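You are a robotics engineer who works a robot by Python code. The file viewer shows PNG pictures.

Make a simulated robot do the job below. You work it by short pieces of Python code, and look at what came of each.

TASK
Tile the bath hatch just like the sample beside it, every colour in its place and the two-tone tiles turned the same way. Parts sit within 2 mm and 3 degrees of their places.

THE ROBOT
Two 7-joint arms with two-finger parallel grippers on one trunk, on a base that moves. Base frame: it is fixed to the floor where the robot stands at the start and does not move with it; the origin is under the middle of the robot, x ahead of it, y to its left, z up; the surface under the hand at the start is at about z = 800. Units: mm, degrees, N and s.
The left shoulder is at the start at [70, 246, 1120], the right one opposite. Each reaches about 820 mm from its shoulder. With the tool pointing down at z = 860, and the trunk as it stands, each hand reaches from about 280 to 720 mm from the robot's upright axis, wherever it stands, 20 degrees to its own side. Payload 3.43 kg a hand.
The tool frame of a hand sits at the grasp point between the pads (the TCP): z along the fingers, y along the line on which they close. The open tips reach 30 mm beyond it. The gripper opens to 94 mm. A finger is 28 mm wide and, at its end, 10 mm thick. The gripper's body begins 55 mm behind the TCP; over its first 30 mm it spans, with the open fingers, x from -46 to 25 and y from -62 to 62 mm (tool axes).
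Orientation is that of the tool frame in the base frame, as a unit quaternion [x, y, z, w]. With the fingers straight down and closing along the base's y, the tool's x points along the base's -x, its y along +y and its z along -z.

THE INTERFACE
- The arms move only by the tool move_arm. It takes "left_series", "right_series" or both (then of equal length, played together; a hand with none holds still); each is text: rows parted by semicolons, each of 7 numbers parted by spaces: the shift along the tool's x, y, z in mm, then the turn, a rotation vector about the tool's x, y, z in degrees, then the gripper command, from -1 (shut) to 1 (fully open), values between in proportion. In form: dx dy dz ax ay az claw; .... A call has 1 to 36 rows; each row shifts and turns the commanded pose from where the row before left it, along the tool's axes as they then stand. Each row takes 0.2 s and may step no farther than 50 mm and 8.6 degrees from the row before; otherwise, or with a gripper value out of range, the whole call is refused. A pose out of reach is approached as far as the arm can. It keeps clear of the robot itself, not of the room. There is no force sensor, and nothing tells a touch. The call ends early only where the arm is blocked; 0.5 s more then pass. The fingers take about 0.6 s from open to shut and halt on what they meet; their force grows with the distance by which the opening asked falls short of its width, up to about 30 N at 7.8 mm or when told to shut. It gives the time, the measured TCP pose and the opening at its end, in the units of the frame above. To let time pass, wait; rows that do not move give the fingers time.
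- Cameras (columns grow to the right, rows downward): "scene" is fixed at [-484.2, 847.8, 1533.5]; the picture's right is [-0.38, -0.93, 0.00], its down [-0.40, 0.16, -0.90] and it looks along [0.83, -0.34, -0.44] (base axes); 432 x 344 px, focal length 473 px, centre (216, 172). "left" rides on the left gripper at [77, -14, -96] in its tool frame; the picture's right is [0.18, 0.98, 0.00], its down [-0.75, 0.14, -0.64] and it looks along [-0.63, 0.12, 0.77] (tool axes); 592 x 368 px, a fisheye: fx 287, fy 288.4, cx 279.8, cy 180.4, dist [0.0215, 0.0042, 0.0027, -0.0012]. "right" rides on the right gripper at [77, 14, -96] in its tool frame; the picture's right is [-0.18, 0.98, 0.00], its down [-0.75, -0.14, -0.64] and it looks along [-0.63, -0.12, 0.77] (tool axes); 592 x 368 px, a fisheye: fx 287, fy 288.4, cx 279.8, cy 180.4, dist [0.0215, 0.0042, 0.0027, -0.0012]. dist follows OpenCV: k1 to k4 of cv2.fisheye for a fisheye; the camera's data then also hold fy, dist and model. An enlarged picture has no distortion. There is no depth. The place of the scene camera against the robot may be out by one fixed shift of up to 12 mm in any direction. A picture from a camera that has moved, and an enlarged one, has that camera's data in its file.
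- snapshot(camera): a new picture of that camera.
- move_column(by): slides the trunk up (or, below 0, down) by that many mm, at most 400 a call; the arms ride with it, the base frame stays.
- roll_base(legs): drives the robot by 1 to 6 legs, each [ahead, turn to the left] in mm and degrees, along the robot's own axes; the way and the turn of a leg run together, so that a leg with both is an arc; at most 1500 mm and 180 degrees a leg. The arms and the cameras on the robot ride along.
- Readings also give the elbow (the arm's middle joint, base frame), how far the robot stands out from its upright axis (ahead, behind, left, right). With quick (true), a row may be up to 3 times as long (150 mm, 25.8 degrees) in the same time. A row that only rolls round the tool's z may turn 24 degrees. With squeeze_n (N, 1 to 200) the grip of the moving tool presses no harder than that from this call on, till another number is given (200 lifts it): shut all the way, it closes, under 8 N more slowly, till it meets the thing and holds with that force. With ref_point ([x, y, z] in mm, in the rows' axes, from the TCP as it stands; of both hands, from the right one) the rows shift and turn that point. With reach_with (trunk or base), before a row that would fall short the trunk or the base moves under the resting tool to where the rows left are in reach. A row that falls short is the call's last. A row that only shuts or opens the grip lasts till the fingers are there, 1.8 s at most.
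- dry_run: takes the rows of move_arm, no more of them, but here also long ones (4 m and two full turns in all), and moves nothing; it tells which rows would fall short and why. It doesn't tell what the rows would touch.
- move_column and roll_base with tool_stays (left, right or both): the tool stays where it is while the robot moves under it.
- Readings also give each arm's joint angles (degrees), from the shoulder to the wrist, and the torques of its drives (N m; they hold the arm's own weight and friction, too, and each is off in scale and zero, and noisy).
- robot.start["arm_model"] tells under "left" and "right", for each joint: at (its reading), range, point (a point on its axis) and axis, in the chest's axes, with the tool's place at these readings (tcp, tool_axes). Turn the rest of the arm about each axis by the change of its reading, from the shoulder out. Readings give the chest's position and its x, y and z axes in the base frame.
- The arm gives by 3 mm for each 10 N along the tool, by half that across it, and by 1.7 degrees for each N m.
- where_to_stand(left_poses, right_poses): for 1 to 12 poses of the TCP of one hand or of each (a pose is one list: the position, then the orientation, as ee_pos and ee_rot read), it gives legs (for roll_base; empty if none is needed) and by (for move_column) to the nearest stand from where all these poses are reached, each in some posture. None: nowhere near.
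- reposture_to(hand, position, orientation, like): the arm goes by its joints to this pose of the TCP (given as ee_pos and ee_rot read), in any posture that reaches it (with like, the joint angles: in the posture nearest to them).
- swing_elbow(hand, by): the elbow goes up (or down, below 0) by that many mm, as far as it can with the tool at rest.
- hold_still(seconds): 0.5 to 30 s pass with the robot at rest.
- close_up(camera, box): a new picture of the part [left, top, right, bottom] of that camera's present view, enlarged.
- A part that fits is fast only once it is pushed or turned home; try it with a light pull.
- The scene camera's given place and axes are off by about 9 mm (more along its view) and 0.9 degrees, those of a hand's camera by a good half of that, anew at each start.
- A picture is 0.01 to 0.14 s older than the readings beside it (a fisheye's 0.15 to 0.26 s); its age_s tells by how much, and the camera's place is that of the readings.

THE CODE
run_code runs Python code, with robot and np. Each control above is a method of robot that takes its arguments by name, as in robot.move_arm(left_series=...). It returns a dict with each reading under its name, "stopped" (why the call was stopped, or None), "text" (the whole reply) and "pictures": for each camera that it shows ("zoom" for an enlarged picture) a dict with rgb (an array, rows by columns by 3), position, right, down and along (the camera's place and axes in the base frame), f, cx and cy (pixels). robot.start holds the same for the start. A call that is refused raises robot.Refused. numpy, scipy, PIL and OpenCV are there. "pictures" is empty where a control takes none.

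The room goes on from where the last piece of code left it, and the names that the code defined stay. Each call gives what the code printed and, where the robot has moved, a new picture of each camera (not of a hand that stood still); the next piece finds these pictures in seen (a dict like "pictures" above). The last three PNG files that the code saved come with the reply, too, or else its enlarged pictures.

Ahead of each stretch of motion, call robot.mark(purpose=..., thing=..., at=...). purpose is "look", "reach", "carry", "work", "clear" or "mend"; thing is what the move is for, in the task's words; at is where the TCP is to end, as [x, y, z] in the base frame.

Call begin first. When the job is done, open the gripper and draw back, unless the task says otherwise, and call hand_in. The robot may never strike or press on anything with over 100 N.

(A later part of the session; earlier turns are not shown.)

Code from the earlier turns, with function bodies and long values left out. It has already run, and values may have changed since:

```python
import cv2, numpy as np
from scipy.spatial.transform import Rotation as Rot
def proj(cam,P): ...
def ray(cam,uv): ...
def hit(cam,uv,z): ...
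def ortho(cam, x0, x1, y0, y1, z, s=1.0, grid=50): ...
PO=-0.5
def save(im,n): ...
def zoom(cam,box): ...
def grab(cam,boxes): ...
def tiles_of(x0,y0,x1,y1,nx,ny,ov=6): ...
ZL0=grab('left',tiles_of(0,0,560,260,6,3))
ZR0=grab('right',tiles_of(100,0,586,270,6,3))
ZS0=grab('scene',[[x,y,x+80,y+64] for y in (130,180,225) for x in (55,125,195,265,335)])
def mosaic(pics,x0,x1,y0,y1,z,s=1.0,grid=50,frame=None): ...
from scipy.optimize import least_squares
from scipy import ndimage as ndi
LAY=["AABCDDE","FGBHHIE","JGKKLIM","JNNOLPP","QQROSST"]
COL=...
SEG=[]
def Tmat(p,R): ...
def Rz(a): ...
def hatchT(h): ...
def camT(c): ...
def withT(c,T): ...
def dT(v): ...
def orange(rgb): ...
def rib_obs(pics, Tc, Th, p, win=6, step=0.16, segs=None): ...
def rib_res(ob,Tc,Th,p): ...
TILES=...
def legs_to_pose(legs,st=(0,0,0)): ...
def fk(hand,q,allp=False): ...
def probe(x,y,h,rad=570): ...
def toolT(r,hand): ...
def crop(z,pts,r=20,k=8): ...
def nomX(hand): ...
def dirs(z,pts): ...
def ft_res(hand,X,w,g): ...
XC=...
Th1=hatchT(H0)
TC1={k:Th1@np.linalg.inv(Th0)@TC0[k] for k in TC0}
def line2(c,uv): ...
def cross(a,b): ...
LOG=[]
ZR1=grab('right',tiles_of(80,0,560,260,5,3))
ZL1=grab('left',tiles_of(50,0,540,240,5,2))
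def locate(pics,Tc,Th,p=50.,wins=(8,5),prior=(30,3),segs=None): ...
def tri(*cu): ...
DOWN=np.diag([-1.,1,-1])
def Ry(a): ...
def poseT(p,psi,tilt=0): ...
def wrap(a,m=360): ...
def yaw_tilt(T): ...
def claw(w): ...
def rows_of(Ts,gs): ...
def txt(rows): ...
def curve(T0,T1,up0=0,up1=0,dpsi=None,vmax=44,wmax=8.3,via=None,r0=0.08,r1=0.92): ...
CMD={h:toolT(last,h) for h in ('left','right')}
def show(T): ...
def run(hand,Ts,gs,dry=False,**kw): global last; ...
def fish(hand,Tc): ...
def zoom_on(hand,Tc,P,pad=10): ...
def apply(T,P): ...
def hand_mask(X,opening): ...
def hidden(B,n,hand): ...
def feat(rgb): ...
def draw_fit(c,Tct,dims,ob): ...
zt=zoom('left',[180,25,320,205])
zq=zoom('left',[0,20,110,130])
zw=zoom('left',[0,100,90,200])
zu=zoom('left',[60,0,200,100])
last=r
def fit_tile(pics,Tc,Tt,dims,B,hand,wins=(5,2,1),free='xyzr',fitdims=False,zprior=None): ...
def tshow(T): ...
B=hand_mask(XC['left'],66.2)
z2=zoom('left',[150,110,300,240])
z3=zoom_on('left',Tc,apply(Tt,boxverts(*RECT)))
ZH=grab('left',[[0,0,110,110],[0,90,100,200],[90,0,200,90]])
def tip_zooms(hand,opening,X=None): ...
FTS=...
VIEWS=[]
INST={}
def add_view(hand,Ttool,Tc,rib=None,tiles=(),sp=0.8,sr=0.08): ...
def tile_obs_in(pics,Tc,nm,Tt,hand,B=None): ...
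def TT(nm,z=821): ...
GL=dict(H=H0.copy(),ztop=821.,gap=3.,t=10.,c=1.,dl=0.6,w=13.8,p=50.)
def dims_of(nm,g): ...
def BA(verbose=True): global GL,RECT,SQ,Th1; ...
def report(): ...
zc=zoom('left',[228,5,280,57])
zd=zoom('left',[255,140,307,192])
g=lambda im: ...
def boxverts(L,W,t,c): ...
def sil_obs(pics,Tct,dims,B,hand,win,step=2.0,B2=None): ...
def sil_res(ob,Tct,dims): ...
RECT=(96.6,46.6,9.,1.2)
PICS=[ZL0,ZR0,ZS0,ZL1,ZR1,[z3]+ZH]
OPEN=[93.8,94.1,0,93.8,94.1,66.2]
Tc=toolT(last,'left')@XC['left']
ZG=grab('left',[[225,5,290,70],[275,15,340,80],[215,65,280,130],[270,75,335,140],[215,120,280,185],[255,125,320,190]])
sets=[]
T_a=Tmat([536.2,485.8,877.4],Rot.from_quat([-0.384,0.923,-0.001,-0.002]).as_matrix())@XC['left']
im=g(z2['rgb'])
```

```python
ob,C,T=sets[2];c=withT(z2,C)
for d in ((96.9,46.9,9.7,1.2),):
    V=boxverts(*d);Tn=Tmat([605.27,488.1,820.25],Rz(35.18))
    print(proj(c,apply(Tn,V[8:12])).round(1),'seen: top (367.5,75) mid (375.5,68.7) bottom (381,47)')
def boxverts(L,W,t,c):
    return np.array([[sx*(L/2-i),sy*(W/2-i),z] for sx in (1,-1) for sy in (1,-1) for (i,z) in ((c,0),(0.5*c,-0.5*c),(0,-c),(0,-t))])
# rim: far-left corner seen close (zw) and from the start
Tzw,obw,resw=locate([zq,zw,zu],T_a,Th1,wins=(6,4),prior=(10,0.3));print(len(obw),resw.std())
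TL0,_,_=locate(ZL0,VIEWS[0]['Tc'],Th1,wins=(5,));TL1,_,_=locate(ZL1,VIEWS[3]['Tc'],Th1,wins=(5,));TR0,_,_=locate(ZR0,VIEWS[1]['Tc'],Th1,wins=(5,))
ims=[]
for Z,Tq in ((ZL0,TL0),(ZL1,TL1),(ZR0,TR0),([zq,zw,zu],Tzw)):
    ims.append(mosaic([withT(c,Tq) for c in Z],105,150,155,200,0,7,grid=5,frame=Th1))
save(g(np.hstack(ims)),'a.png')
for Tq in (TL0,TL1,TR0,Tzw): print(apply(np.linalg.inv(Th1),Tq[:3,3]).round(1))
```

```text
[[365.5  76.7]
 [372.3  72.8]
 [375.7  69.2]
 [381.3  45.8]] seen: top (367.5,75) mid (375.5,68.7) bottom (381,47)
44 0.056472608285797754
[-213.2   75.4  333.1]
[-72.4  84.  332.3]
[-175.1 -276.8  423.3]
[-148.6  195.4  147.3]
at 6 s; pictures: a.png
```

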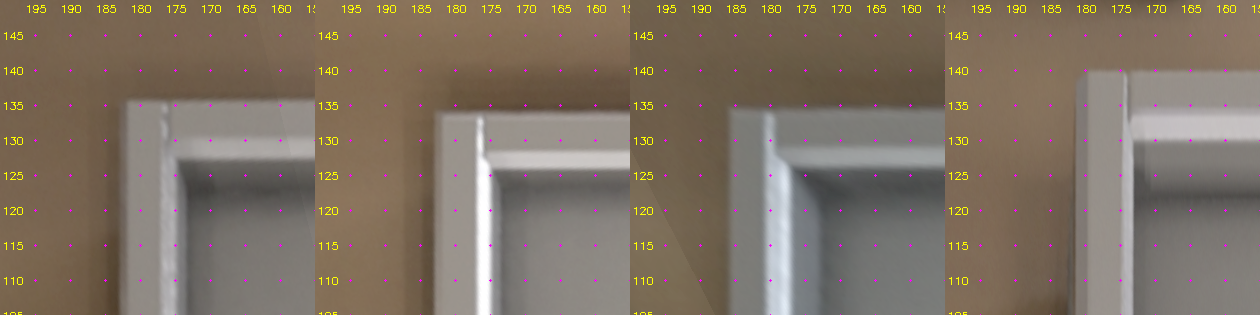

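```python
RECT=(96.95,46.95,9.6,1.1);SQ=(46.95,46.95,9.6,1.1);GL.update(gap=3.05,t=9.6,c=1.1)
for v in VIEWS: v['tiles']=[]
VIEWS[:]=[v for v in VIEWS if v['hand']!='scene']
VIEWS[-1]['tiles']=[tile_obs_in(ZG,VIEWS[-1]['Tc'],'G1',Tmat([603.7,487.4,820.3],Rz(35.1)),'left',B)]
import inspect
_src=None
def BA(verbose=True,show=8):
    global GL,Th1
    names=[n for n in INST if any(n==t[0] for v in VIEWS for t in v['tiles'])];keys=['ztop','dl','w','p']
    x0=[]
    for h in ('left','right'):
        D=np.linalg.inv(nomX(h))@XC[h];x0+=[*D[:3,3],*Rot.from_matrix(D[:3,:3]).as_rotvec(degrees=True)]
    x0+=list(GL['H'])+[GL[k] for k in keys];ng=len(x0)
    for n in names: x0+=list(INST[n])
    nv=len(x0);x0=np.r_[x0,np.zeros(6*len(VIEWS))]
    def un(x):
        X={'left':nomX('left')@dT(x[:6]),'right':nomX('right')@dT(x[6:12])};g=dict(zip(keys,x[16:ng]));g['H']=x[12:16]
        return X,g,{n:x[ng+3*i:ng+3*i+3] for i,n in enumerate(names)}
    def blocks(x):
        X,g,I=un(x);Th=hatchT(g['H']);out=[];G=list(range(ng))
        R=[x[:3]/6,x[3:6]/0.45,x[6:9]/6,x[9:12]/0.45,[(g['p']-50)/0.02,(g['dl']-0.5)/0.4,(g['H'][2]-g['ztop']-3.7)/2]]
        for h,o,d in FTS:
            a=o/2+g['dl'];w=g['w'];Q=(np.array([[w,-a,30],[-w,-a,30],[w,a,30],[-w,a,30.]])-X[h][:3,3])@X[h][:3,:3]
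            R.append(((Q[:,:2]/Q[:,2:]-d[:,:2]/d[:,2:])*140).ravel()/0.13)
        out.append((np.concatenate(R),G))
        for k,v in enumerate(VIEWS):
            Tc=v['Tc']@dT(x[nv+6*k:nv+6*k+6]);Ci=np.linalg.inv(Tc);c=list(range(nv+6*k,nv+6*k+6))
            D=np.linalg.inv(v['T'])@Tc@np.linalg.inv(X[v['hand']]);v['dev']=np.r_[D[:3,3],Rot.from_matrix(D[:3,:3]).as_rotvec(degrees=True)]
            out.append((np.r_[v['dev'][:3]/v['sp'],v['dev'][3:]/v['sr']],G+c))
            dist=np.linalg.norm(Tc[:3,3]-Th[:3,3])
            if v['rib'] is not None and len(v['rib']):
                s=(0.05+0.0005*dist)*np.sqrt(max(1,len(v['rib'])/15));out.append((np.tanh(rib_res(v['rib'],Tc,Th,g['p'])/0.6)*0.6/s,G+c))
            for n,ob in v['tiles']:
                if len(ob)<5: continue
                Tt=Tmat([I[n][0],I[n][1],g['ztop']],Rz(I[n][2]));s=0.07*np.sqrt(max(1,len(ob)/8));i=ng+3*names.index(n)
                out.append((sil_res(ob,Ci@Tt,SQ if n[0] in 'TK' else RECT)/s,G+c+[i,i+1,i+2]))
        return out
    from scipy.sparse import lil_matrix
    from scipy.optimize._numdiff import approx_derivative,group_columns
    bl=blocks(x0);S=lil_matrix((sum(len(b[0]) for b in bl),len(x0)),dtype=int);r0=0
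    for b,c in bl: S[r0:r0+len(b),c]=1;r0+=len(b)
    f=lambda x:np.concatenate([b[0] for b in blocks(x)]);gr=group_columns(S);x=x0.copy()
    for it in range(6):
        J=approx_derivative(f,x,method='2-point',abs_step=1e-4,sparsity=(S,gr));r=f(x);N=(J.T@J).toarray()
        dx=-np.linalg.solve(N+1e-6*np.eye(len(x)),J.T@r);x=x+dx
        if abs(dx).max()<1e-2: break
    r=f(x);sd=np.sqrt(np.diag(np.linalg.inv(N+1e-9*np.eye(len(x)))))
    X,g,I=un(x);XC.update(X);GL.update(g);INST.update(I);Th1=hatchT(g['H'])
    for k,v in enumerate(VIEWS): v['Tc']=v['Tc']@dT(x[nv+6*k:nv+6*k+6])
    if verbose:
        print('chi2',(r**2).sum().round(1),'it',it,'XL',x[:6].round(2),sd[:6].round(2),'XR',x[6:12].round(2),sd[6:12].round(2))
        print('H',x[12:16].round(2),sd[12:16].round(2),{k:(round(float(g[k]),2),round(float(s),2)) for k,s in zip(keys,sd[16:ng])})
        for v in VIEWS[-show:]: print('  ',v['hand'],v['dev'].round(2))
for v in VIEWS: v['sp']=1.0 if v['sp']<1 else 2.5
BA()
Tr=toolT(last,'left');Tc=Tr@XC['left']
T,d,ob,res=fit_tile(ZG,Tc,Tmat([603.7,487.4,820.3],Rz(35.1)),RECT,B,'left',wins=(2,0.7));print(tshow(T),res.std())
goal=poseT(T[:3,3]+[0,0,30-4.5],np.degrees(np.arctan2(T[1,0],T[0,0])))
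print(show(Tr),'->',show(goal))
```

```text
chi2 38.5 it 2 XL [ 5.89  4.13  6.13  0.49 -0.12 -0.06] [0.28 0.3  0.75 0.11 0.1  0.06] XR [-0.13 -3.94 -9.71  0.3   0.34 -0.29] [0.34 0.35 0.76 0.12 0.11 0.07]
H [626.96 226.81 823.68  -3.24] [0.73 0.61 0.96 0.08] {'ztop': (819.29, 0.95), 'dl': (0.27, 0.21), 'w': (13.63, 0.08), 'p': (50.0, 0.02)}
   left [-0.22 -0.65 -0.39  0.03 -0.05  0.01]
   right [ 0.75  0.31 -0.56 -0.04 -0.01 -0.01]
   left [-4.   -1.04  2.33 -0.01  0.01 -0.05]
   right [-2.    0.44  0.43 -0.02  0.02  0.14]
   left [ 0.1   0.6   0.51 -0.    0.08 -0.03]
[603.85 487.51 819.8 ] yaw 35.11 tilt [0. 0.] 0.06663987531372037
[604.8 487.1 871.1] yaw 35.17 tilt 0.00 side 0.00 -> [603.85 487.51 845.3 ] yaw 35.11 tilt 0.00 side 0.00
at 6 s; pictures: none, as the robot has not moved
```

```python
def fine(hand,Tnow,goal,n=3):
    """rows that carry the commanded pose by the measured difference; the sideways part comes first"""
    T0=CMD[hand];D=np.linalg.inv(Tnow)@goal;rv=Rot.from_matrix(D[:3,:3]).as_rotvec();dw=T0[:3,:3]@D[:3,3];Ts=[T0]
    for k in range(1,n+1):
        s=k/n;a=min(1,1.7*s);b=1-(1-s)**1.6
        Ts.append(Tmat(T0[:3,3]+dw*[a,a,b],T0[:3,:3]@Rot.from_rotvec(rv*a).as_matrix()))
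    return Ts
Ts=fine('left',Tr,goal);Ts+=[Ts[-1]]*3
r=run('left',Ts,[66,62,58,58,42,42])
def held(hand,dims,guess,pics=None):
    X=XC[hand];Bm=hand_mask(X,last[hand+'_opening'])
    if pics is None:
        V=boxverts(*dims);pics=[zoom_on(hand,X,apply(guess,V[V[:,0]>0]),14),zoom_on(hand,X,apply(guess,V[V[:,0]<0]),14),zoom_on(hand,X,apply(guess,V),8)]
    T,d,ob,res=fit_tile(pics,X,guess,dims,Bm,hand,free='xyzrt',wins=(3,1.2,0.6))
    return T,ob,res,pics
def hshow(T):
    D=DOWN@T[:3,:3];return 'in hand: xyz %s depth %.2f rot %s'%(T[:3,3].round(2),30-T[2,3],Rot.from_matrix(D).as_rotvec(degrees=True).round(2))
TH,ob,res,pics=held('left',RECT,Tmat([0,0,25.5],DOWN))
print(hshow(TH),len(ob),res.std().round(3))
save(draw_fit(pics[-1],np.linalg.inv(XC['left'])@TH,RECT,ob),'a.png')
zs2=zoom('scene',[165,195,237,252]);save(zs2['rgb'],'b.png')
```

```text
t 7.8 rows 6 stopped None | cmd [604.55 488.61 846.2 ] yaw 35.15 tilt 0.00 side 0.00 | read [604.5 485.3 844.8] yaw 35.17 tilt -0.03 side -0.11 open 46.1
   q [133.6, 20.5, -23.2, 93.5, 17.4, -43.1, 10.9] chest [137.6, -0.1, 1119.9] elbow [416.7, 360.1, 1284.6]
in hand: xyz [-1.02  0.05 25.82] depth 4.18 rot [ 0.19 -0.22 -0.08] 84 0.031
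at 8 s; pictures: scene, left, a.png, b.png
```

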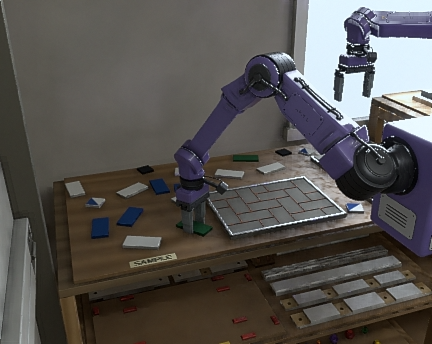

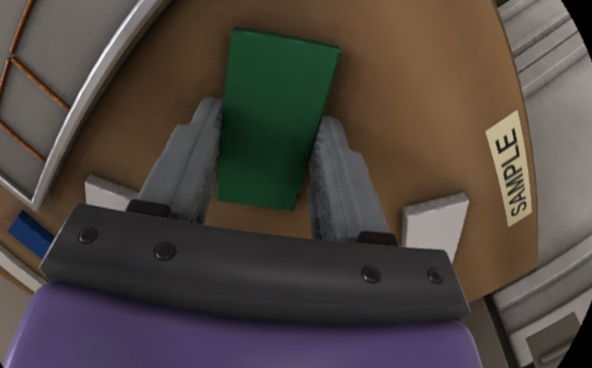

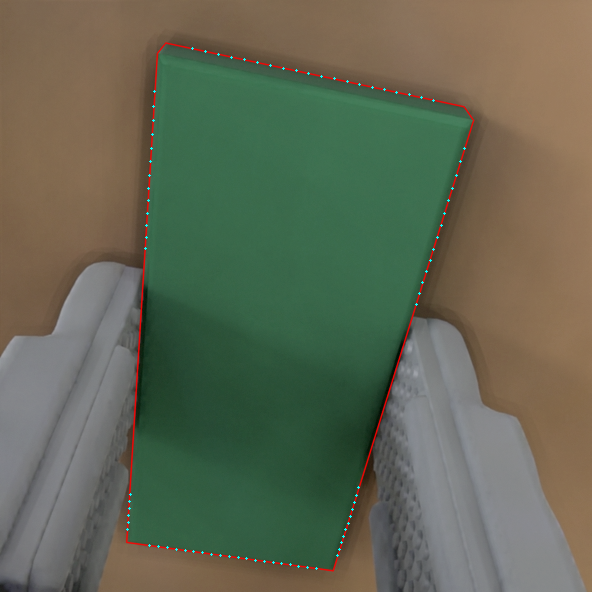

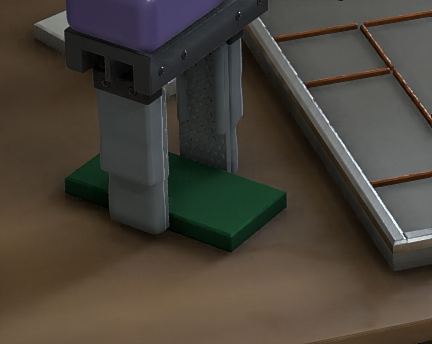

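```python
ZF=-1.3 # pocket floor in the hatch frame
def pocket(k):
    cells=[(r,c) for r in range(5) for c in range(7) if LAY[r][c]==k];m=np.mean(cells,0)
    return np.array([(2-m[0])*50,(3-m[1])*50]),(len(cells)==2 and cells[0][0]==cells[1][0])
def tileT(k,ang,h):
    """tile top-centre frame over pocket k, bottom h above the floor; ang relative to the hatch"""
    uv,_=pocket(k);return Th1@Tmat([uv[0],uv[1],ZF+h+RECT[2]],Rz(ang))
LOOSE=set(TILES)
def clearance(Ts,TH,dims,skip=()):
    V=np.array([[x*dims[0]/2,y*dims[1]/2,-dims[2]] for x in (-1,-.5,0,.5,1) for y in (-1,0,1)]);best=(99,None);Hi=np.linalg.inv(Th1)
    F=np.array([[x,y,30.] for x in (-14,14) for y in (-44,-24,24,44)])
    for a,b in zip(Ts[:-1],Ts[1:]):
        D=np.linalg.inv(a)@b;rv=Rot.from_matrix(D[:3,:3]).as_rotvec(degrees=True)
        for s in np.linspace(0,1,6):
            T=a@dT(np.r_[D[:3,3],rv]*s);P=apply(T,F) if TH is None else np.vstack([apply(T@TH,V),apply(T,F*[1,0.78,1])]);Q=apply(Hi,P)
            m=(abs(Q[:,0])<137)&(abs(Q[:,1])<187)
            if m.any(): best=min(best,(round(float((Q[m,2]-8.3).min()),1),'hatch'))
            m=(P[:,0]>515)&(P[:,0]<892)&(P[:,1]<-62)&(P[:,1]>-340)
            if m.any(): best=min(best,(round(float((P[m,2]-833).min()),1),'sample'))
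            for n in LOOSE:
                if n in skip: continue
                Q=apply(np.linalg.inv(TT(n,820)),P);L=28 if n[0] in 'TK' else 53;m=(abs(Q[:,0])<L)&(abs(Q[:,1])<28)
                if m.any(): best=min(best,(round(float(Q[m,2].min()),1),n))
    return best
LOOSE.discard('G1')
goal=tileT('J',0,15)@np.linalg.inv(TH);goal=poseT(goal[:3,3],yaw_tilt(goal)[0])
CMD['left']=poseT([604.2,486.7,845.1],35.15)
Ts=curve(CMD['left'],goal,60,22,r0=0.2);Ts+=[Ts[-1]]*2
print(show(goal),len(Ts),clearance(Ts,TH,RECT))
robot.mark(purpose='carry',thing='green tile',at=[float(v) for v in goal[:3,3]-[0,0,14]])
r=run('left',Ts,42)
```

```text
[609.56 378.07 872.81] yaw -3.16 tilt 0.00 side 0.00 10 (5.1, 'hatch')
t 9.8 rows 9 stopped None | cmd [609.56 378.07 872.81] yaw -3.16 tilt 0.00 side 0.00 | read [610.1 377.7 873.3] yaw -2.86 tilt -0.23 side -0.12 open 46.1
   q [141.6, 13.7, -12.3, 105.0, 5.9, -40.6, -7.0] chest [137.7, 0.0, 1119.9] elbow [401.6, 321.2, 1319.4]
at 10 s; pictures: scene, left
```

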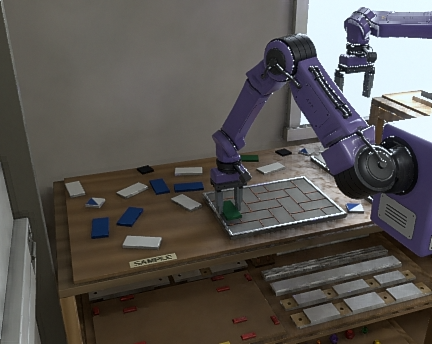

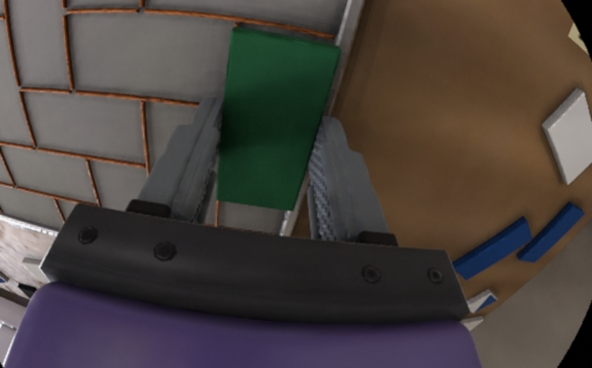

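```python
PLACED={}
def seg_cells(ax,k,lo,hi):
    m=(lo+hi)/2
    if ax==0: r=int(round(1.5-k));c=int(round(3-m));return LAY[r][c],LAY[r+1][c]
    c=int(round(2.5-k));r=int(round(2-m));return LAY[r][c],LAY[r][c+1]
def occluders(hand,Tc,TH=None,dims=None,opening=None):
    Bm=hand_mask(XC[hand],opening or last[hand+'_opening'])
    if TH is not None:
        Q=apply(np.linalg.inv(XC[hand])@TH,boxverts(*dims));Bm.append(cv2.convexHull((Q[:,:2]/Q[:,2:]).astype(np.float32)))
    return Bm
def under_tiles(Tc,P,skip=None,grow=0.3):
    """is the hatch-frame point hidden by a placed tile or the rim?"""
    o=apply(np.linalg.inv(Th1),Tc[:3,3]);m=np.zeros(len(P),bool)
    for z in (2.,4.4,6.,8.3):
        X=P+(o-P)*((z-P[:,2])/(o[2]-P[:,2]))[:,None];up=z>P[:,2]+0.2
        for k in PLACED:
            if k==skip: continue
            uv,hor=pocket(k);sq=COL[k] in('black','two');hu,hv=(23.5,23.5) if sq else ((23.5,48.5) if hor else (48.5,23.5))
            m|=up&(abs(X[:,0]-uv[0])<hu+grow)&(abs(X[:,1]-uv[1])<hv+grow)
        if z<5: m|=up&((abs(X[:,0])>124.5)|(abs(X[:,1])>174.5))
    return m
def rib_pts(hand,Tc,Bm,maxd=330):
    S=np.array([(ax,k,s) for (ax,k,lo,hi) in SEG if not any(c in PLACED for c in seg_cells(ax,k,lo,hi)) for s in np.arange(lo+0.14,hi-0.13,0.12)]).reshape(-1,3)
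    if not len(S): return S,S
    ax=S[:,0].astype(int);P=np.zeros((len(S),3));P[np.arange(len(S)),ax]=S[:,1]*50;P[np.arange(len(S)),1-ax]=S[:,2]*50
    ok=np.ones(len(S),bool);M=np.linalg.inv(Tc)@Th1
    for off in (-3.5,0,3.5):
        P2=P.copy();P2[np.arange(len(S)),ax]+=off;Q=apply(M,P2);d=np.linalg.norm(Q,axis=1);good=(Q[:,2]>0.5*d)&(d<maxd)
        n=Q[:,:2]/np.maximum(Q[:,2:],1);uv=proj(fish(hand,np.eye(4)),Q)
        ok&=good&~hidden(Bm,n,hand)&~under_tiles(Tc,P2)&(uv[:,0]>3)&(uv[:,0]<589)&(uv[:,1]>3)
    return S[ok],P[ok]
def cover(hand,uv,size=105,maxn=8):
    boxes=[];rem=uv.copy()
    while len(rem)>2 and len(boxes)<maxn:
        C=np.array([(x,y) for x in np.arange(0,592-size+1,8) for y in np.arange(0,270-size+1,8)],float)
        ins=(rem[None]>C[:,None]+np.where(C[:,None]==0,2,7)).all(-1)&(rem[None]<C[:,None]+size-7).all(-1);k=np.argmax(ins.sum(1))
        if ins[k].sum()<3: break
        boxes.append([*C[k],*(C[k]+size)]);rem=rem[~ins[k]]
    return boxes
def rib_obs2(pics,Tc,S,win):
    out=[];ts=np.arange(-win,win+.01,0.05);M=np.linalg.inv(Tc)@Th1;pics=sorted(pics,key=lambda c:-c['f'])
    for ax,k,s in S:
        ax=int(ax);P=np.zeros((len(ts),3));P[:,ax]=k*50+ts;P[:,1-ax]=s*50;Q=apply(M,P);n=Q[:,:2]/Q[:,2:]
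        for c in pics:
            uv=n*c['f']+[c['cx'],c['cy']]+PO;h,w=c['rgb'].shape[:2]
            if uv.min()<2 or uv[:,0].max()>w-3 or uv[:,1].max()>h-3: continue
            if '_O' not in c: c['_O']=cv2.GaussianBlur(orange(c['rgb']),(0,0),0.6)
            pr=ndi.map_coordinates(c['_O'],[uv[:,1],uv[:,0]],order=1);bg=np.percentile(pr,12);pk=pr.max()
            if pk-bg<0.14 or bg>0.11: break
            m=pr>bg+0.45*(pk-bg);lab,nn=ndi.label(m)
            if nn!=1 or m[0] or m[-1]: break
            i=np.where(m)[0]
            if not(1.5<len(i)*0.05<8): break
            d=Q[i[0]]/np.linalg.norm(Q[i[0]])+Q[i[-1]]/np.linalg.norm(Q[i[-1]]);out.append([*(d/np.linalg.norm(d)),ax,k,s,len(i)*0.05]);break
    return np.array(out).reshape(-1,7)
def rib_table(ob,Tc):
    M=np.linalg.inv(Th1)@Tc;d=ob[:,:3]@M[:3,:3].T;ax=ob[:,3].astype(int);tn=d[np.arange(len(ob)),ax]/-d[:,2];res=rib_res(ob,Tc,Th1,50.)
    for a,k in sorted(set(map(tuple,ob[:,3:5]))):
        m=(ob[:,3]==a)&(ob[:,4]==k);print('   ax',a,'k',k,'n',m.sum(),'tan',tn[m].mean().round(2),'width',ob[m,6].mean().round(2),'res',res[m].mean().round(2),res[m].std().round(2))
hand='left';Tr=toolT(last,hand);Tc=Tr@XC[hand]
TH2,obt,res,tp=held(hand,RECT,TH);print(hshow(TH2),len(obt),res.std().round(3))
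Bm=occluders(hand,Tc,TH2,RECT);S,P=rib_pts(hand,Tc,Bm)
ZP=grab(hand,cover(hand,proj(fish(hand,Tc),apply(Th1,P))));print(len(S),len(ZP))
Tv=Tc.copy()
for win in (6,4.5):
    ob=rib_obs2(ZP+tp,Tv,S,win)
    r_=least_squares(lambda v:np.r_[rib_res(ob,Tc@dT(v),Th1,50.),v[:3]/20,v[3:]/2],np.zeros(6),loss='soft_l1',f_scale=0.15);Tv=Tc@dT(r_.x)
print(len(ob),rib_res(ob,Tv,Th1,50.).std());rib_table(ob,Tv)
print('vision tool',show(Tv@np.linalg.inv(XC[hand])),'read',show(Tr))
print('tile in hatch',tshow(np.linalg.inv(Th1)@Tv@np.linalg.inv(XC[hand])@TH2))
save(np.hstack([draw_fit(tp[0],np.linalg.inv(XC[hand])@TH2,RECT,obt),draw_fit(tp[1],np.linalg.inv(XC[hand])@TH2,RECT,obt)]),'a.png')
save(np.hstack([g(z['rgb']) for z in ZP[:2]]),'b.png')
```

```text
in hand: xyz [ 1.66 -0.15 24.57] depth 5.43 rot [-0.3  -1.9  -0.57] 79 0.054
79 6
79 0.05740528887978559
   ax 0.0 k -1.5 n 7 tan 0.16 width 2.21 res 0.04 0.04
   ax 0.0 k -0.5 n 19 tan 0.5 width 2.86 res -0.01 0.04
   ax 0.0 k 0.5 n 18 tan 0.85 width 3.44 res -0.0 0.03
   ax 1.0 k -1.5 n 3 tan -1.5 width 5.1 res -0.06 0.02
   ax 1.0 k -0.5 n 12 tan -1.15 width 4.54 res 0.02 0.03
   ax 1.0 k 0.5 n 13 tan -0.81 width 3.48 res 0.01 0.07
   ax 1.0 k 1.5 n 4 tan -0.46 width 2.86 res -0.13 0.02
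   ax 1.0 k 2.5 n 3 tan -0.11 width 1.73 res 0.11 0.01
vision tool [608.96 377.41 873.67] yaw -2.82 tilt 0.09 side -0.16 read [610.1 377.7 873.3] yaw -2.86 tilt -0.23 side -0.12
tile in hatch [-28.1  149.12  25.41] yaw -0.13 tilt [ 1.99 -0.45]
at 10 s; pictures: a.png, b.png
```

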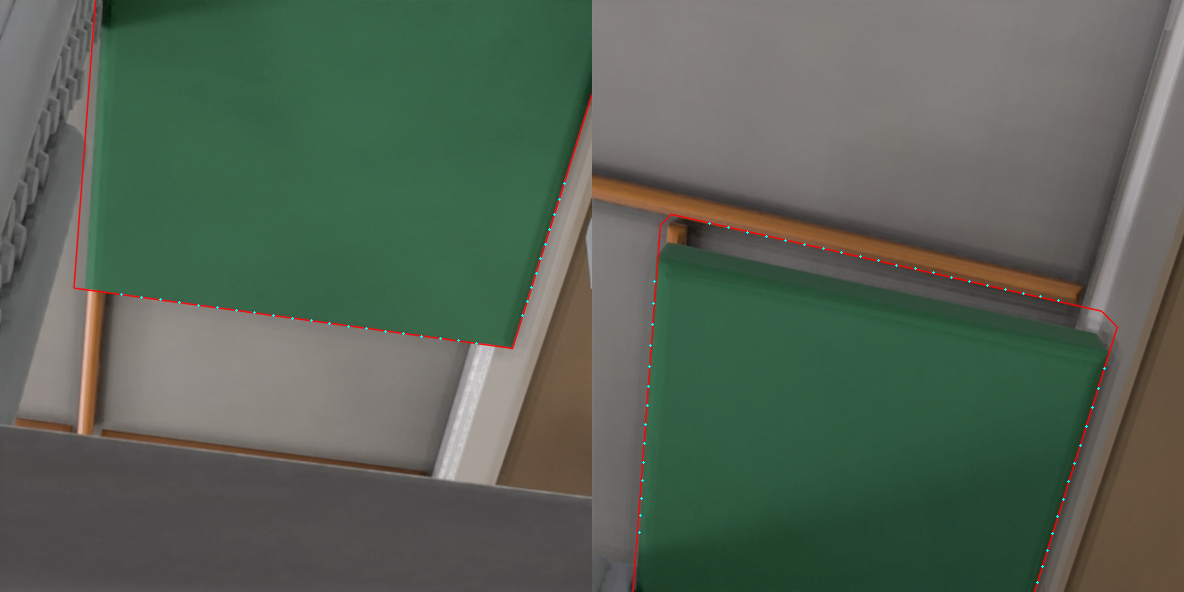

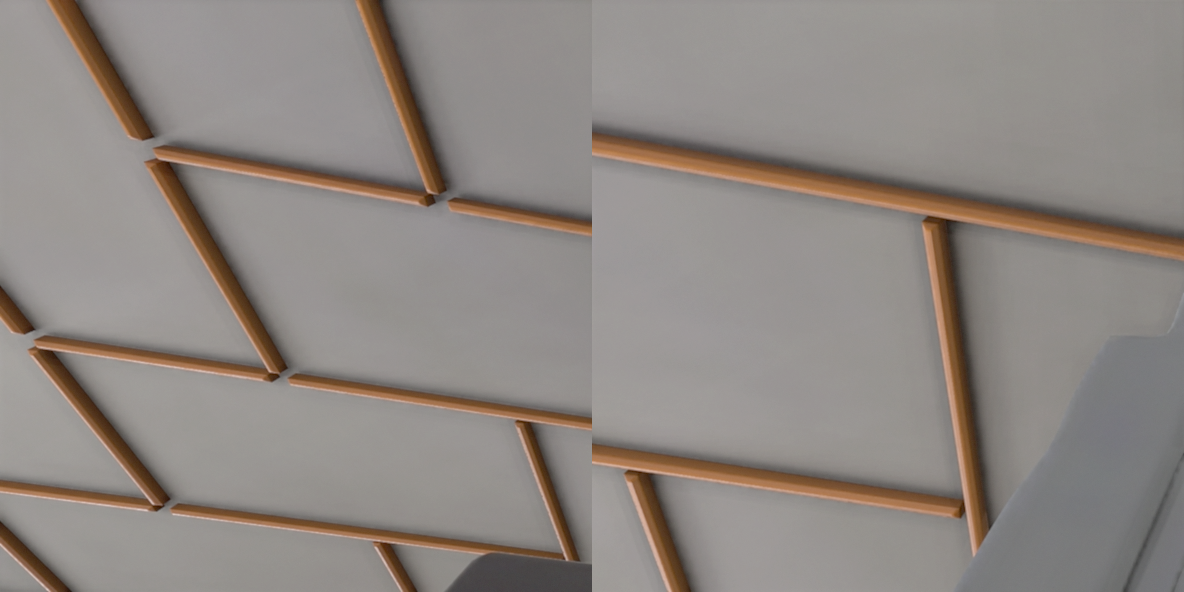

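```python
def held(hand,dims,guess,pics=None,wins=(3,1.2,0.6)):
    X=XC[hand];Bm=hand_mask(X,last[hand+'_opening'])
    if pics is None:
        V=boxverts(*dims);pics=[zoom_on(hand,X,apply(guess,V[V[:,0]>0]),14),zoom_on(hand,X,apply(guess,V[V[:,0]<0]),14),zoom_on(hand,X,apply(guess,V),8)]
    T,d,ob,res=fit_tile(pics,X,guess,dims,Bm,hand,free='xyzrt',wins=wins)
    return T,ob,res,pics
TH2,obt,res,_=held(hand,RECT,TH,tp,wins=(0.7,0.5));print(hshow(TH2),len(obt),res.std().round(3))
CT=np.linalg.inv(XC[hand])@TH2
add_view(hand,Tr,Tv,ob,sp=1.0);BA()
TH2=XC[hand]@CT;print(hshow(TH2))
Tv=VIEWS[-1]['Tc'];print('vision tool',show(Tv@np.linalg.inv(XC[hand])),'read',show(Tr))
print('tile in hatch',tshow(np.linalg.inv(Th1)@Tv@CT))
save(np.hstack([draw_fit(tp[0],CT,RECT,obt),draw_fit(tp[1],CT,RECT,obt)]),'a.png')
```

```text
in hand: xyz [-1.02  0.09 25.72] depth 4.28 rot [ 0.23 -0.07 -0.08] 83 0.023
chi2 45.1 it 1 XL [ 6.02  3.83  6.05  0.37 -0.17 -0.08] [0.22 0.25 0.74 0.08 0.08 0.05] XR [-0.1  -3.98 -9.75  0.29  0.33 -0.29] [0.34 0.35 0.75 0.12 0.11 0.07]
H [627.25 226.87 823.72  -3.26] [0.66 0.52 0.88 0.07] {'ztop': (819.22, 0.9), 'dl': (0.28, 0.21), 'w': (13.64, 0.08), 'p': (50.0, 0.02)}
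   left [-0.22 -0.54 -0.08  0.02 -0.02  0.01]
   right [ 0.63  0.39 -0.58 -0.04 -0.01 -0.01]
   left [-3.97 -0.96  2.43 -0.02  0.04 -0.04]
   right [-2.15  0.48  0.39 -0.02  0.02  0.15]
   left [-0.21  0.3   0.67 -0.01  0.1  -0.05]
   left [ 0.56 -0.17 -0.46  0.03 -0.07  0.  ]
in hand: xyz [-0.99  0.09 25.69] depth 4.31 rot [ 0.2  -0.2  -0.08]
vision tool [609.53 377.56 873.76] yaw -2.87 tilt -0.15 side -0.15 read [610.1 377.7 873.3] yaw -2.86 tilt -0.23 side -0.12
tile in hatch [-25.33 149.48  24.35] yaw 0.31 tilt [0.04 0.05]
at 10 s; pictures: a.png
```

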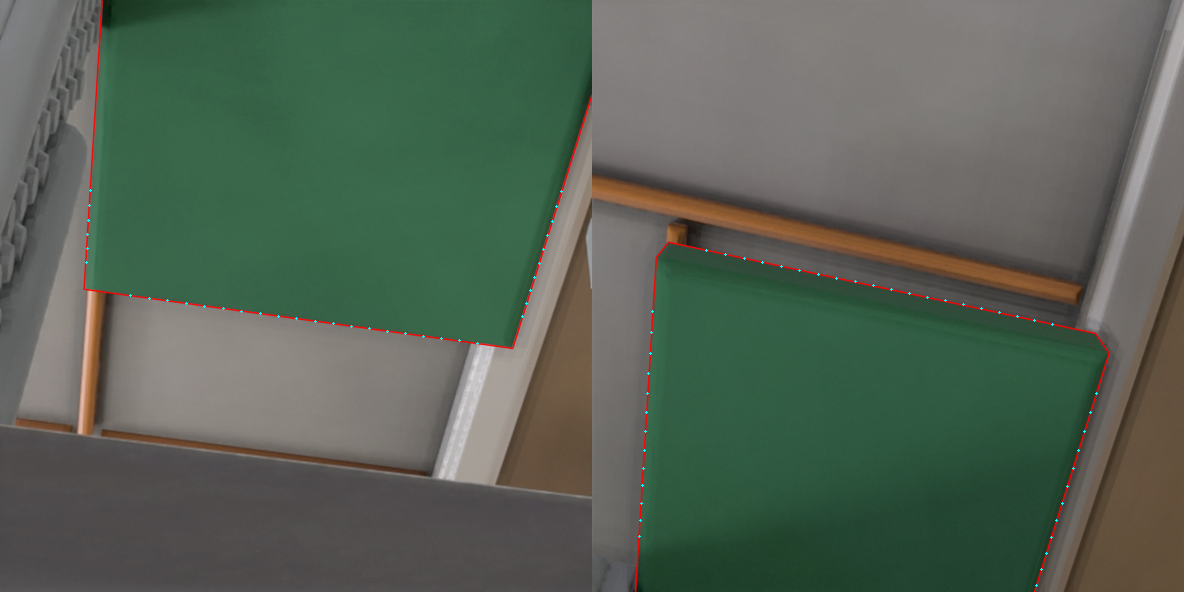

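```python
def cam_by_ribs(hand,TH=None,dims=None,extra=(),wins=(5,4),maxn=7,verbose=False):
    Tr=toolT(last,hand);Tc=Tr@XC[hand];Bm=occluders(hand,Tc,TH,dims);S,P=rib_pts(hand,Tc,Bm)
    Z=grab(hand,cover(hand,proj(fish(hand,Tc),apply(Th1,P)),maxn=maxn))+list(extra);Tv=Tc.copy();Xi=np.linalg.inv(XC[hand])
    for win in wins:
        ob=rib_obs2(Z,Tv,S,win);w=0.1*np.sqrt(max(1,len(ob)/20))
        r_=least_squares(lambda v:np.r_[np.tanh(rib_res(ob,Tr@dT(v)@XC[hand],Th1,50.)/1.5)*1.5/w,v[:3]/3,v[3:]/0.13],np.zeros(6),loss='soft_l1');Tv=Tr@dT(r_.x)@XC[hand]
    sd=np.sqrt(np.diag(np.linalg.inv(r_.jac.T@r_.jac)))
    print('ribs',len(ob),'of',len(S),'rms',rib_res(ob,Tv,Th1,50.).std().round(3),'dev',r_.x.round(2),'sd',sd.round(2))
    if verbose: rib_table(ob,Tv)
    return Tv@Xi,ob,Z
Tnow=Tv@np.linalg.inv(XC[hand]);goal=tileT('J',0,1.7)@np.linalg.inv(TH2);print(show(goal))
Ts=fine(hand,Tnow,goal);Ts+=[Ts[-1]]*2
r=run(hand,Ts,42)
TH3,obt,res,tp=held(hand,RECT,TH2,wins=(0.7,0.5));print(hshow(TH3),len(obt),res.std().round(3))
Tnow,ob,ZP=cam_by_ribs(hand,TH3,RECT,tp)
print('tile in hatch',tshow(np.linalg.inv(Th1)@Tnow@TH3))
CT=np.linalg.inv(XC[hand])@TH3
save(np.hstack([draw_fit(tp[0],CT,RECT,obt),draw_fit(tp[1],CT,RECT,obt)]),'a.png')
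```

```text
[609.91 378.09 859.41] yaw -3.17 tilt -0.20 side -0.20
t 11.0 rows 5 stopped None | cmd [609.98 378.63 858.47] yaw -3.47 tilt -0.04 side -0.05 | read [610.3 377.7 858.3] yaw -3.55 tilt 0.00 side 0.00 open 46.1
   q [139.5, 14.1, -12.0, 104.4, 5.1, -38.6, -7.9] chest [137.4, -0.2, 1120.0] elbow [409.5, 326.7, 1310.4]
in hand: xyz [-0.98  0.07 25.82] depth 4.18 rot [ 0.18 -0.39 -0.09] 83 0.028
ribs 70 of 70 rms 0.05 dev [ 1.09  0.54 -2.27  0.06 -0.11 -0.17] sd [0.1  0.12 0.2  0.06 0.07 0.04]
tile in hatch [-25.55 150.21  11.03] yaw -0.21 tilt [0.49 0.12]
at 11 s; pictures: scene, left, a.png
```

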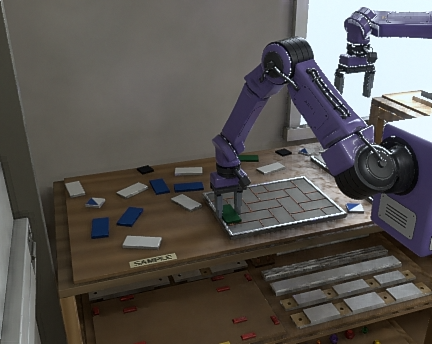

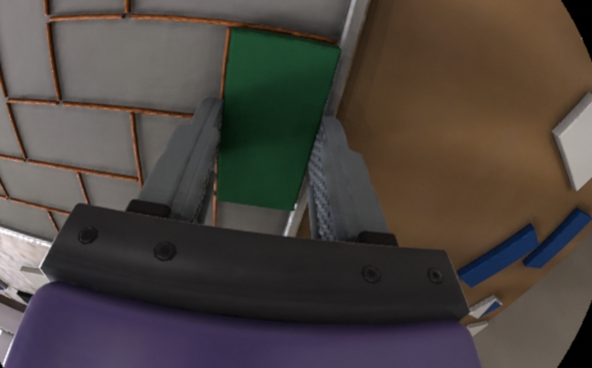

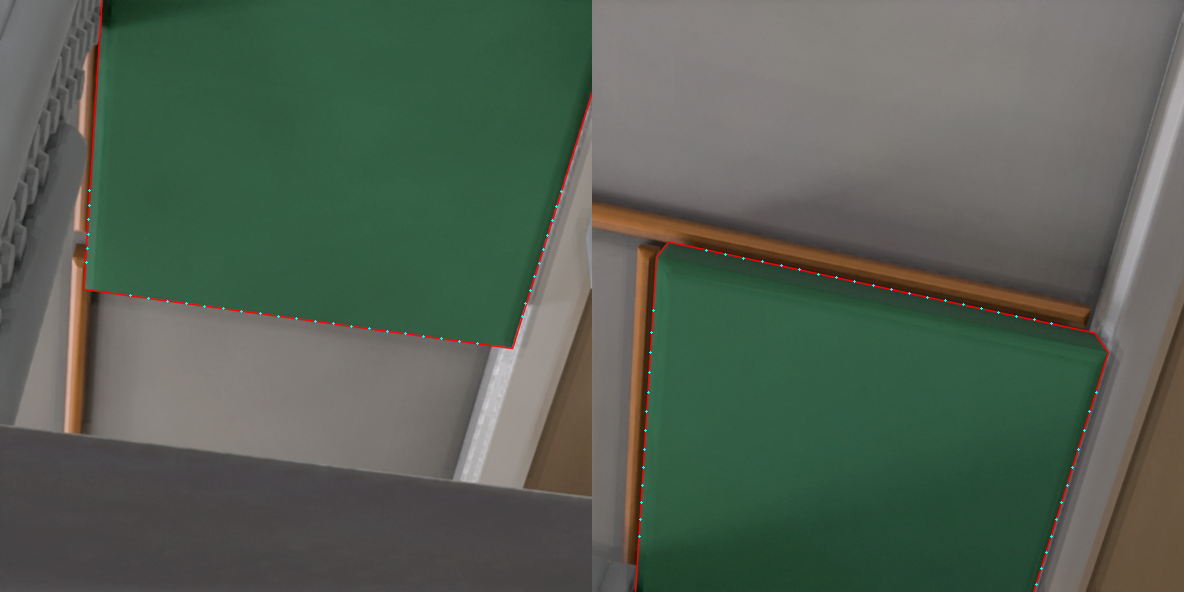

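```python
add_view(hand,toolT(last,hand),Tnow@XC[hand],ob,sp=1.0)
robot.mark(purpose='clear',thing='green tile',at=[610,378,859])
r=run(hand,[CMD[hand]]*3,56)
Tnow,ob,ZP=cam_by_ribs(hand,TH3,RECT)
TH4,obt,res,tp=held(hand,RECT,np.linalg.inv(Tnow)@tileT('J',0,0),wins=(0.8,0.5));print(hshow(TH4),len(obt),res.std().round(3))
print('tile in hatch',tshow(np.linalg.inv(Th1)@Tnow@TH4))
CT=np.linalg.inv(XC[hand])@TH4
save(np.hstack([draw_fit(tp[0],CT,RECT,obt),draw_fit(tp[1],CT,RECT,obt)]),'a.png')
```

```text
t 11.7 rows 2 stopped stopped in row 1 (left hand): the arm was blocked; the commanded pose is now the measured one | cmd [609.98 378.63 858.47] yaw -3.47 tilt -0.04 side -0.05 | read [610.1 377.4 858.5] yaw -3.32 tilt 0.00 side 0.00 open 54.3
   q [139.6, 13.9, -12.1, 104.7, 5.1, -38.4, -7.8] chest [137.7, -0.1, 1119.9] elbow [410.1, 323.4, 1314.0]
clock: 11.7
left_ee_pos: [610.1, 377.4, 858.5]
left_ee_rot: [0.029, 1.0, 0.0, 0.0]
left_opening: 54.3
left_joint angles: [139.6, 13.9, -12.1, 104.7, 5.1, -38.4, -7.8]
left_joint torques: [8.64, -2.29, 1.71, -3.66, -0.04, -0.14, 0.13]
left_elbow: [410.1, 323.4, 1314.0]
right_ee_pos: [661.9, -55.4, 1145.5]
right_ee_rot: [0.0, 1.0, 0.0, 0.0]
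right_opening: 94.1
right_joint angles: [138.1, 11.8, 55.4,
ribs 64 of 66 rms 0.055 dev [ 0.87  0.86 -1.9  -0.14 -0.14  0.03] sd [0.1  0.15 0.23 0.06 0.08 0.04]
in hand: xyz [-1.55 -0.19 28.6 ] depth 1.40 rot [-0.17  0.04  0.01] 129 0.058
tile in hatch [-24.93 150.06   8.08] yaw -0.08 tilt [ 0.1  -0.03]
at 12 s; pictures: scene, left, a.png
```

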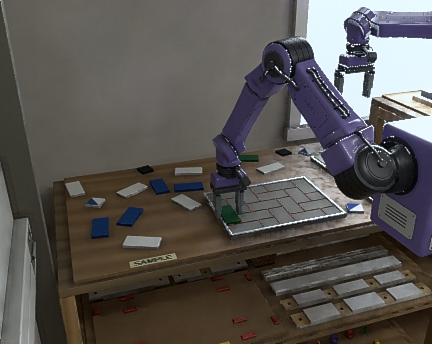

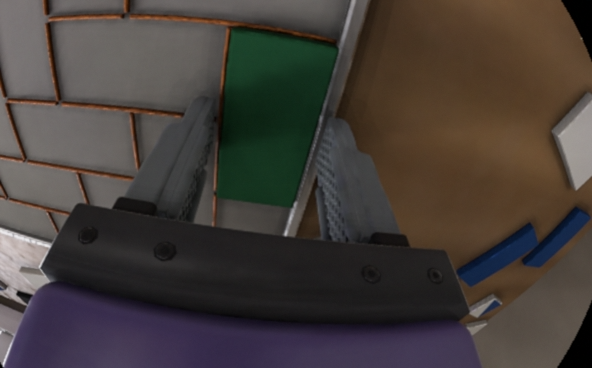

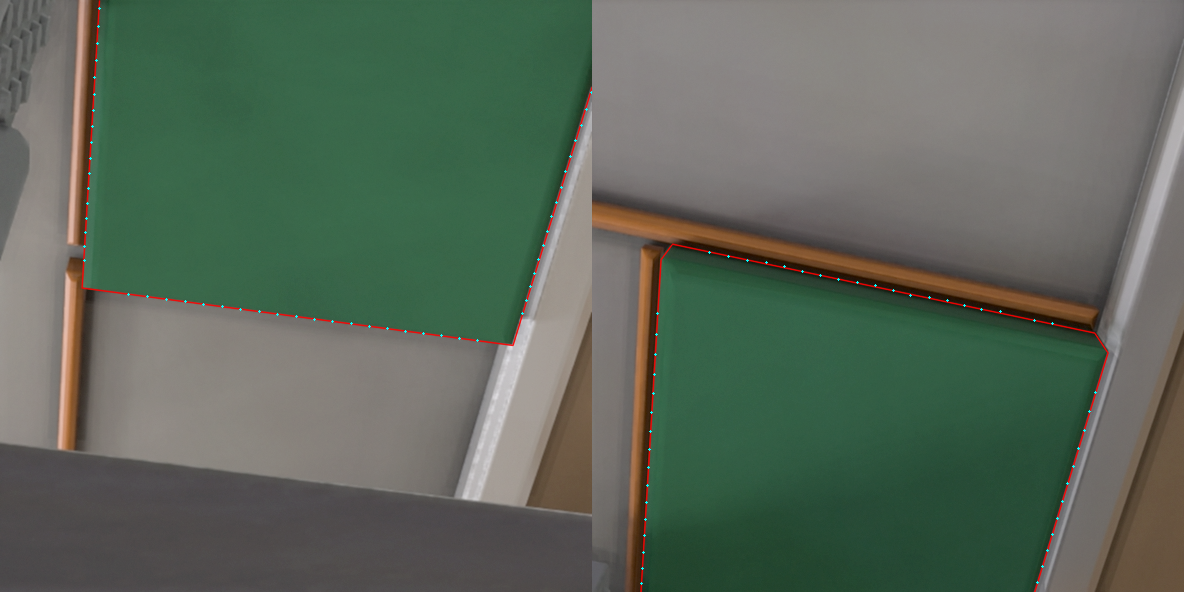

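```python
print(last['text'])
za=zoom('scene',[200,186,272,243]);zb=zoom('left',[300,95,360,155]);zc=zoom('left',[180,85,240,145])
save(g(cv2.resize(za['rgb'][60:260,40:300],None,fx=4,fy=4,interpolation=cv2.INTER_CUBIC)),'a.png')
save(g(np.hstack([zc['rgb'],zb['rgb']])),'b.png')
print(show(Tnow),'tips in hatch frame',apply(np.linalg.inv(Th1)@Tnow,[[14,27.2,30],[-14,27.2,30],[14,37,30],[14,-27.2,30]]).round(1))
```

```text
clock: 11.7
left_ee_pos: [610.1, 377.4, 858.5]
left_ee_rot: [0.029, 1.0, 0.0, 0.0]
left_opening: 54.3
left_joint angles: [139.6, 13.9, -12.1, 104.7, 5.1, -38.4, -7.8]
left_joint torques: [8.64, -2.29, 1.71, -3.66, -0.04, -0.14, 0.13]
left_elbow: [410.1, 323.4, 1314.0]
right_ee_pos: [661.9, -55.4, 1145.5]
right_ee_rot: [0.0, 1.0, 0.0, 0.0]
right_opening: 94.1
right_joint angles: [138.1, 11.8, 55.4, 73.1, 106.5, 106.9, -168.6]
right_joint torques: [14.71, 2.28, 6.64, -4.99, -0.35, 0.06, 0.01]
right_elbow: [413.4, -282.1, 1322.7]
left joints allow a turn about the tool's z of: [220.0, -210.0]
trunk travel left (down, up): [-700.0, 140.0]
robot x, y, heading: [136.6, -4.0, 0.2]
stands out: [577.0, 272.0, 425.0, 360.0]
chest position: [137.7, -0.1, 1119.9]
chest axes: [[1.0, 0.002, -0.0002], [-0.002, 1.0, -0.0001], [0.0002, 0.0001, 1.0]]
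stopped in row 1 (left hand): the arm was blocked; the commanded pose is now the measured one
[609.28 378.31 860.4 ] yaw -3.35 tilt 0.14 side 0.14 tips in hatch frame [[-40.4 177.5   6.7]
 [-12.4 177.4   6.8]
 [-40.4 187.3   6.7]
 [-40.5 123.1   6.6]]
at 12 s; pictures: a.png, b.png
```

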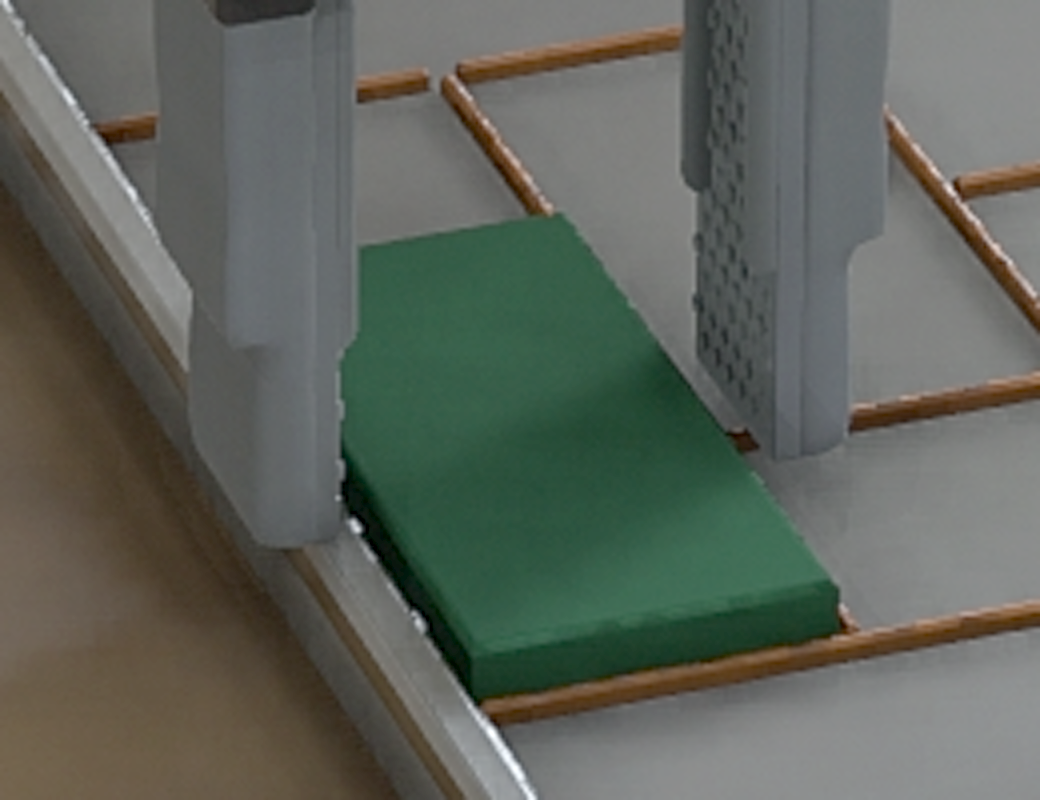

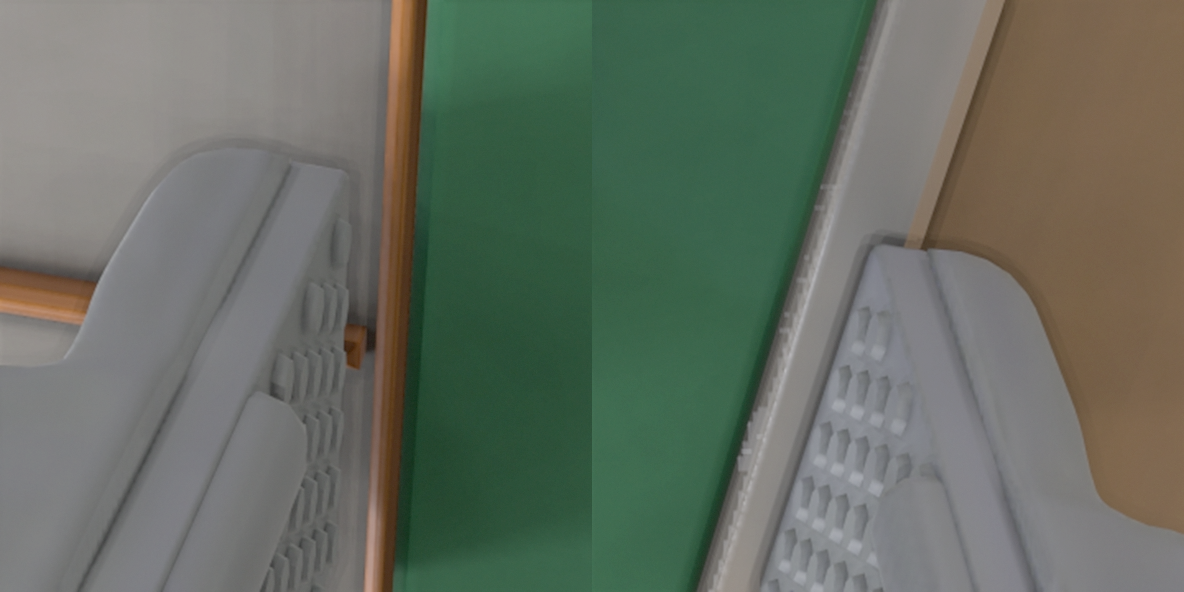

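```python
for l in LOG[1:]: print(l['clock'],l['left_ee_pos'],l['left_joint torques'])
Tsc,_,_=locate(ZS0,TC1['scene'],Th1,wins=(9,6))
TCS=Tsc
a=withT(za,Tsc);b=withT(zc,Tnow@XC[hand]);b2=withT(zb,Tnow@XC[hand]);Hi=np.linalg.inv(Th1)
sc=lambda u,v:(u/4+40,v/4+60)
P,e=tri((a,sc(777,457)),(b,(347,171)));print('-y tip',apply(Hi,P).round(1),e,'tool',apply(np.linalg.inv(Tnow),P).round(1))
P,e=tri((a,sc(340,541)),(b2,(876-592,243)));print('+y tip',apply(Hi,P).round(1),e,'tool',apply(np.linalg.inv(Tnow),P).round(1))
Tt=Tnow@TH4;V=boxverts(*RECT)
print('tile corners in scene crop',((proj(a,apply(Tt,V[[2,6,10,14,3,7]]))-[40,60])*4).round(0))
print('tip in scene crop',((proj(a,apply(Tnow,[[13.64,-27.45,30],[-13.64,-27.45,30],[13.64,27.45,30]]))-[40,60])*4).round(0))
```

```text
3.7 [536.2, 485.8, 877.4] [6.75, -4.86, 0.59, -3.4, -0.13, -0.04, 0.05]
6.0 [604.8, 487.1, 871.1] [9.27, -4.38, 0.81, -4.24, -0.09, -0.03, 0.09]
7.8 [604.5, 485.3, 844.8] [8.8, -3.99, 0.78, -4.5, -0.09, -0.12, 0.13]
9.8 [610.1, 377.7, 873.3] [8.25, -2.74, 2.19, -3.71, -0.04, -0.04, 0.12]
11.0 [610.3, 377.7, 858.3] [8.36, -3.51, 1.71, -4.12, -0.11, -0.02, 0.13]
11.7 [610.1, 377.4, 858.5] [8.64, -2.29, 1.71, -3.66, -0.04, -0.14, 0.13]
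-y tip [-40.1 122.2   6.4] [0.3, 0.3] tool [ 13.5 -28.1  30.2]
+y tip [-39.5 178.2   5.4] [0.2, 0.2] tool [13.1 27.9 31.3]
tile corners in scene crop [[211. 276.]
 [564. 215.]
 [468. 662.]
 [840. 594.]
 [211. 335.]
 [563. 274.]]
tip in scene crop [[770. 456.]
 [692. 349.]
 [343. 532.]]
at 12 s; pictures: none, as the robot has not moved
```

```python
for l in LOG: print(l['clock'],l['right_ee_pos'],l['right_ee_rot'],l['chest position'],l['right_joint angles'])
def fk_world(r,hand):
    C=Tmat(r['chest position'],np.array(r['chest axes']).T);return C@fk(hand,r[hand+'_joint angles'])
for l in LOG[1:]: print(l['clock'],l['left_ee_pos'],show(fk_world(l,'left')))
print(show(camT(zb)@np.linalg.inv(nomX('left'))))
print([show(v['Tc']@np.linalg.inv(XC['left'])) for v in VIEWS[-3:]])
```

```text
1.5 [658.8, -54.6, 1146.3] [-0.001, 1.0, 0.0, 0.001] [135.5, 0.6, 1120.1] [138.1, 11.8, 55.3, 73.1, 106.5, 106.9, -168.6]
3.7 [662.6, -54.9, 1144.3] [0.0, 1.0, 0.0, 0.0] [137.7, 0.2, 1119.9] [138.1, 11.8, 55.3, 73.1, 106.5, 106.9, -168.6]
6.0 [661.7, -55.3, 1145.8] [0.0, 1.0, 0.0, 0.0] [137.4, 0.0, 1119.9] [138.1, 11.8, 55.4, 73.1, 106.5, 106.9, -168.5]
7.8 [661.8, -55.4, 1145.6] [0.0, 1.0, 0.0, 0.0] [137.6, -0.1, 1119.9] [138.1, 11.8, 55.4, 73.1, 106.5, 106.9, -168.5]
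9.8 [661.9, -55.4, 1145.6] [0.0, 1.0, 0.0, 0.0] [137.7, 0.0, 1119.9] [138.1, 11.8, 55.4, 73.1, 106.5, 106.9, -168.6]
11.0 [661.6, -55.6, 1145.7] [0.0, 1.0, 0.0, 0.0] [137.4, -0.2, 1120.0] [138.1, 11.8, 55.4, 73.1, 106.5, 106.9, -168.5]
11.7 [661.9, -55.4, 1145.5] [0.0, 1.0, 0.0, 0.0] [137.7, -0.1, 1119.9] [138.1, 11.8, 55.4, 73.1, 106.5, 106.9, -168.6]
3.7 [536.2, 485.8, 877.4] [535.51 485.79 876.36] yaw 45.20 tilt -0.23 side 0.04
6.0 [604.8, 487.1, 871.1] [605.16 486.71 870.64] yaw 35.26 tilt 0.01 side -0.13
7.8 [604.5, 485.3, 844.8] [604.07 486.   845.03] yaw 35.21 tilt -0.10 side -0.11
9.8 [610.1, 377.7, 873.3] [610.7  375.91 873.31] yaw -3.00 tilt -0.13 side -0.25
11.0 [610.3, 377.7, 858.3] [611.26 377.21 860.4 ] yaw -3.50 tilt 0.03 side 0.02
11.7 [610.1, 377.4, 858.5] [610.32 377.05 860.02] yaw -3.38 tilt -0.03 side 0.14
[609.78 377.3  860.77] yaw -3.51 tilt -0.05 side 0.14
['[604.8  487.47 870.43] yaw 35.21 tilt -0.10 side 0.01', '[609.53 377.56 873.76] yaw -2.87 tilt -0.15 side -0.15', '[609.24 378.3  860.57] yaw -3.38 tilt 0.11 side -0.06']
at 12 s; pictures: none, as the robot has not moved
```

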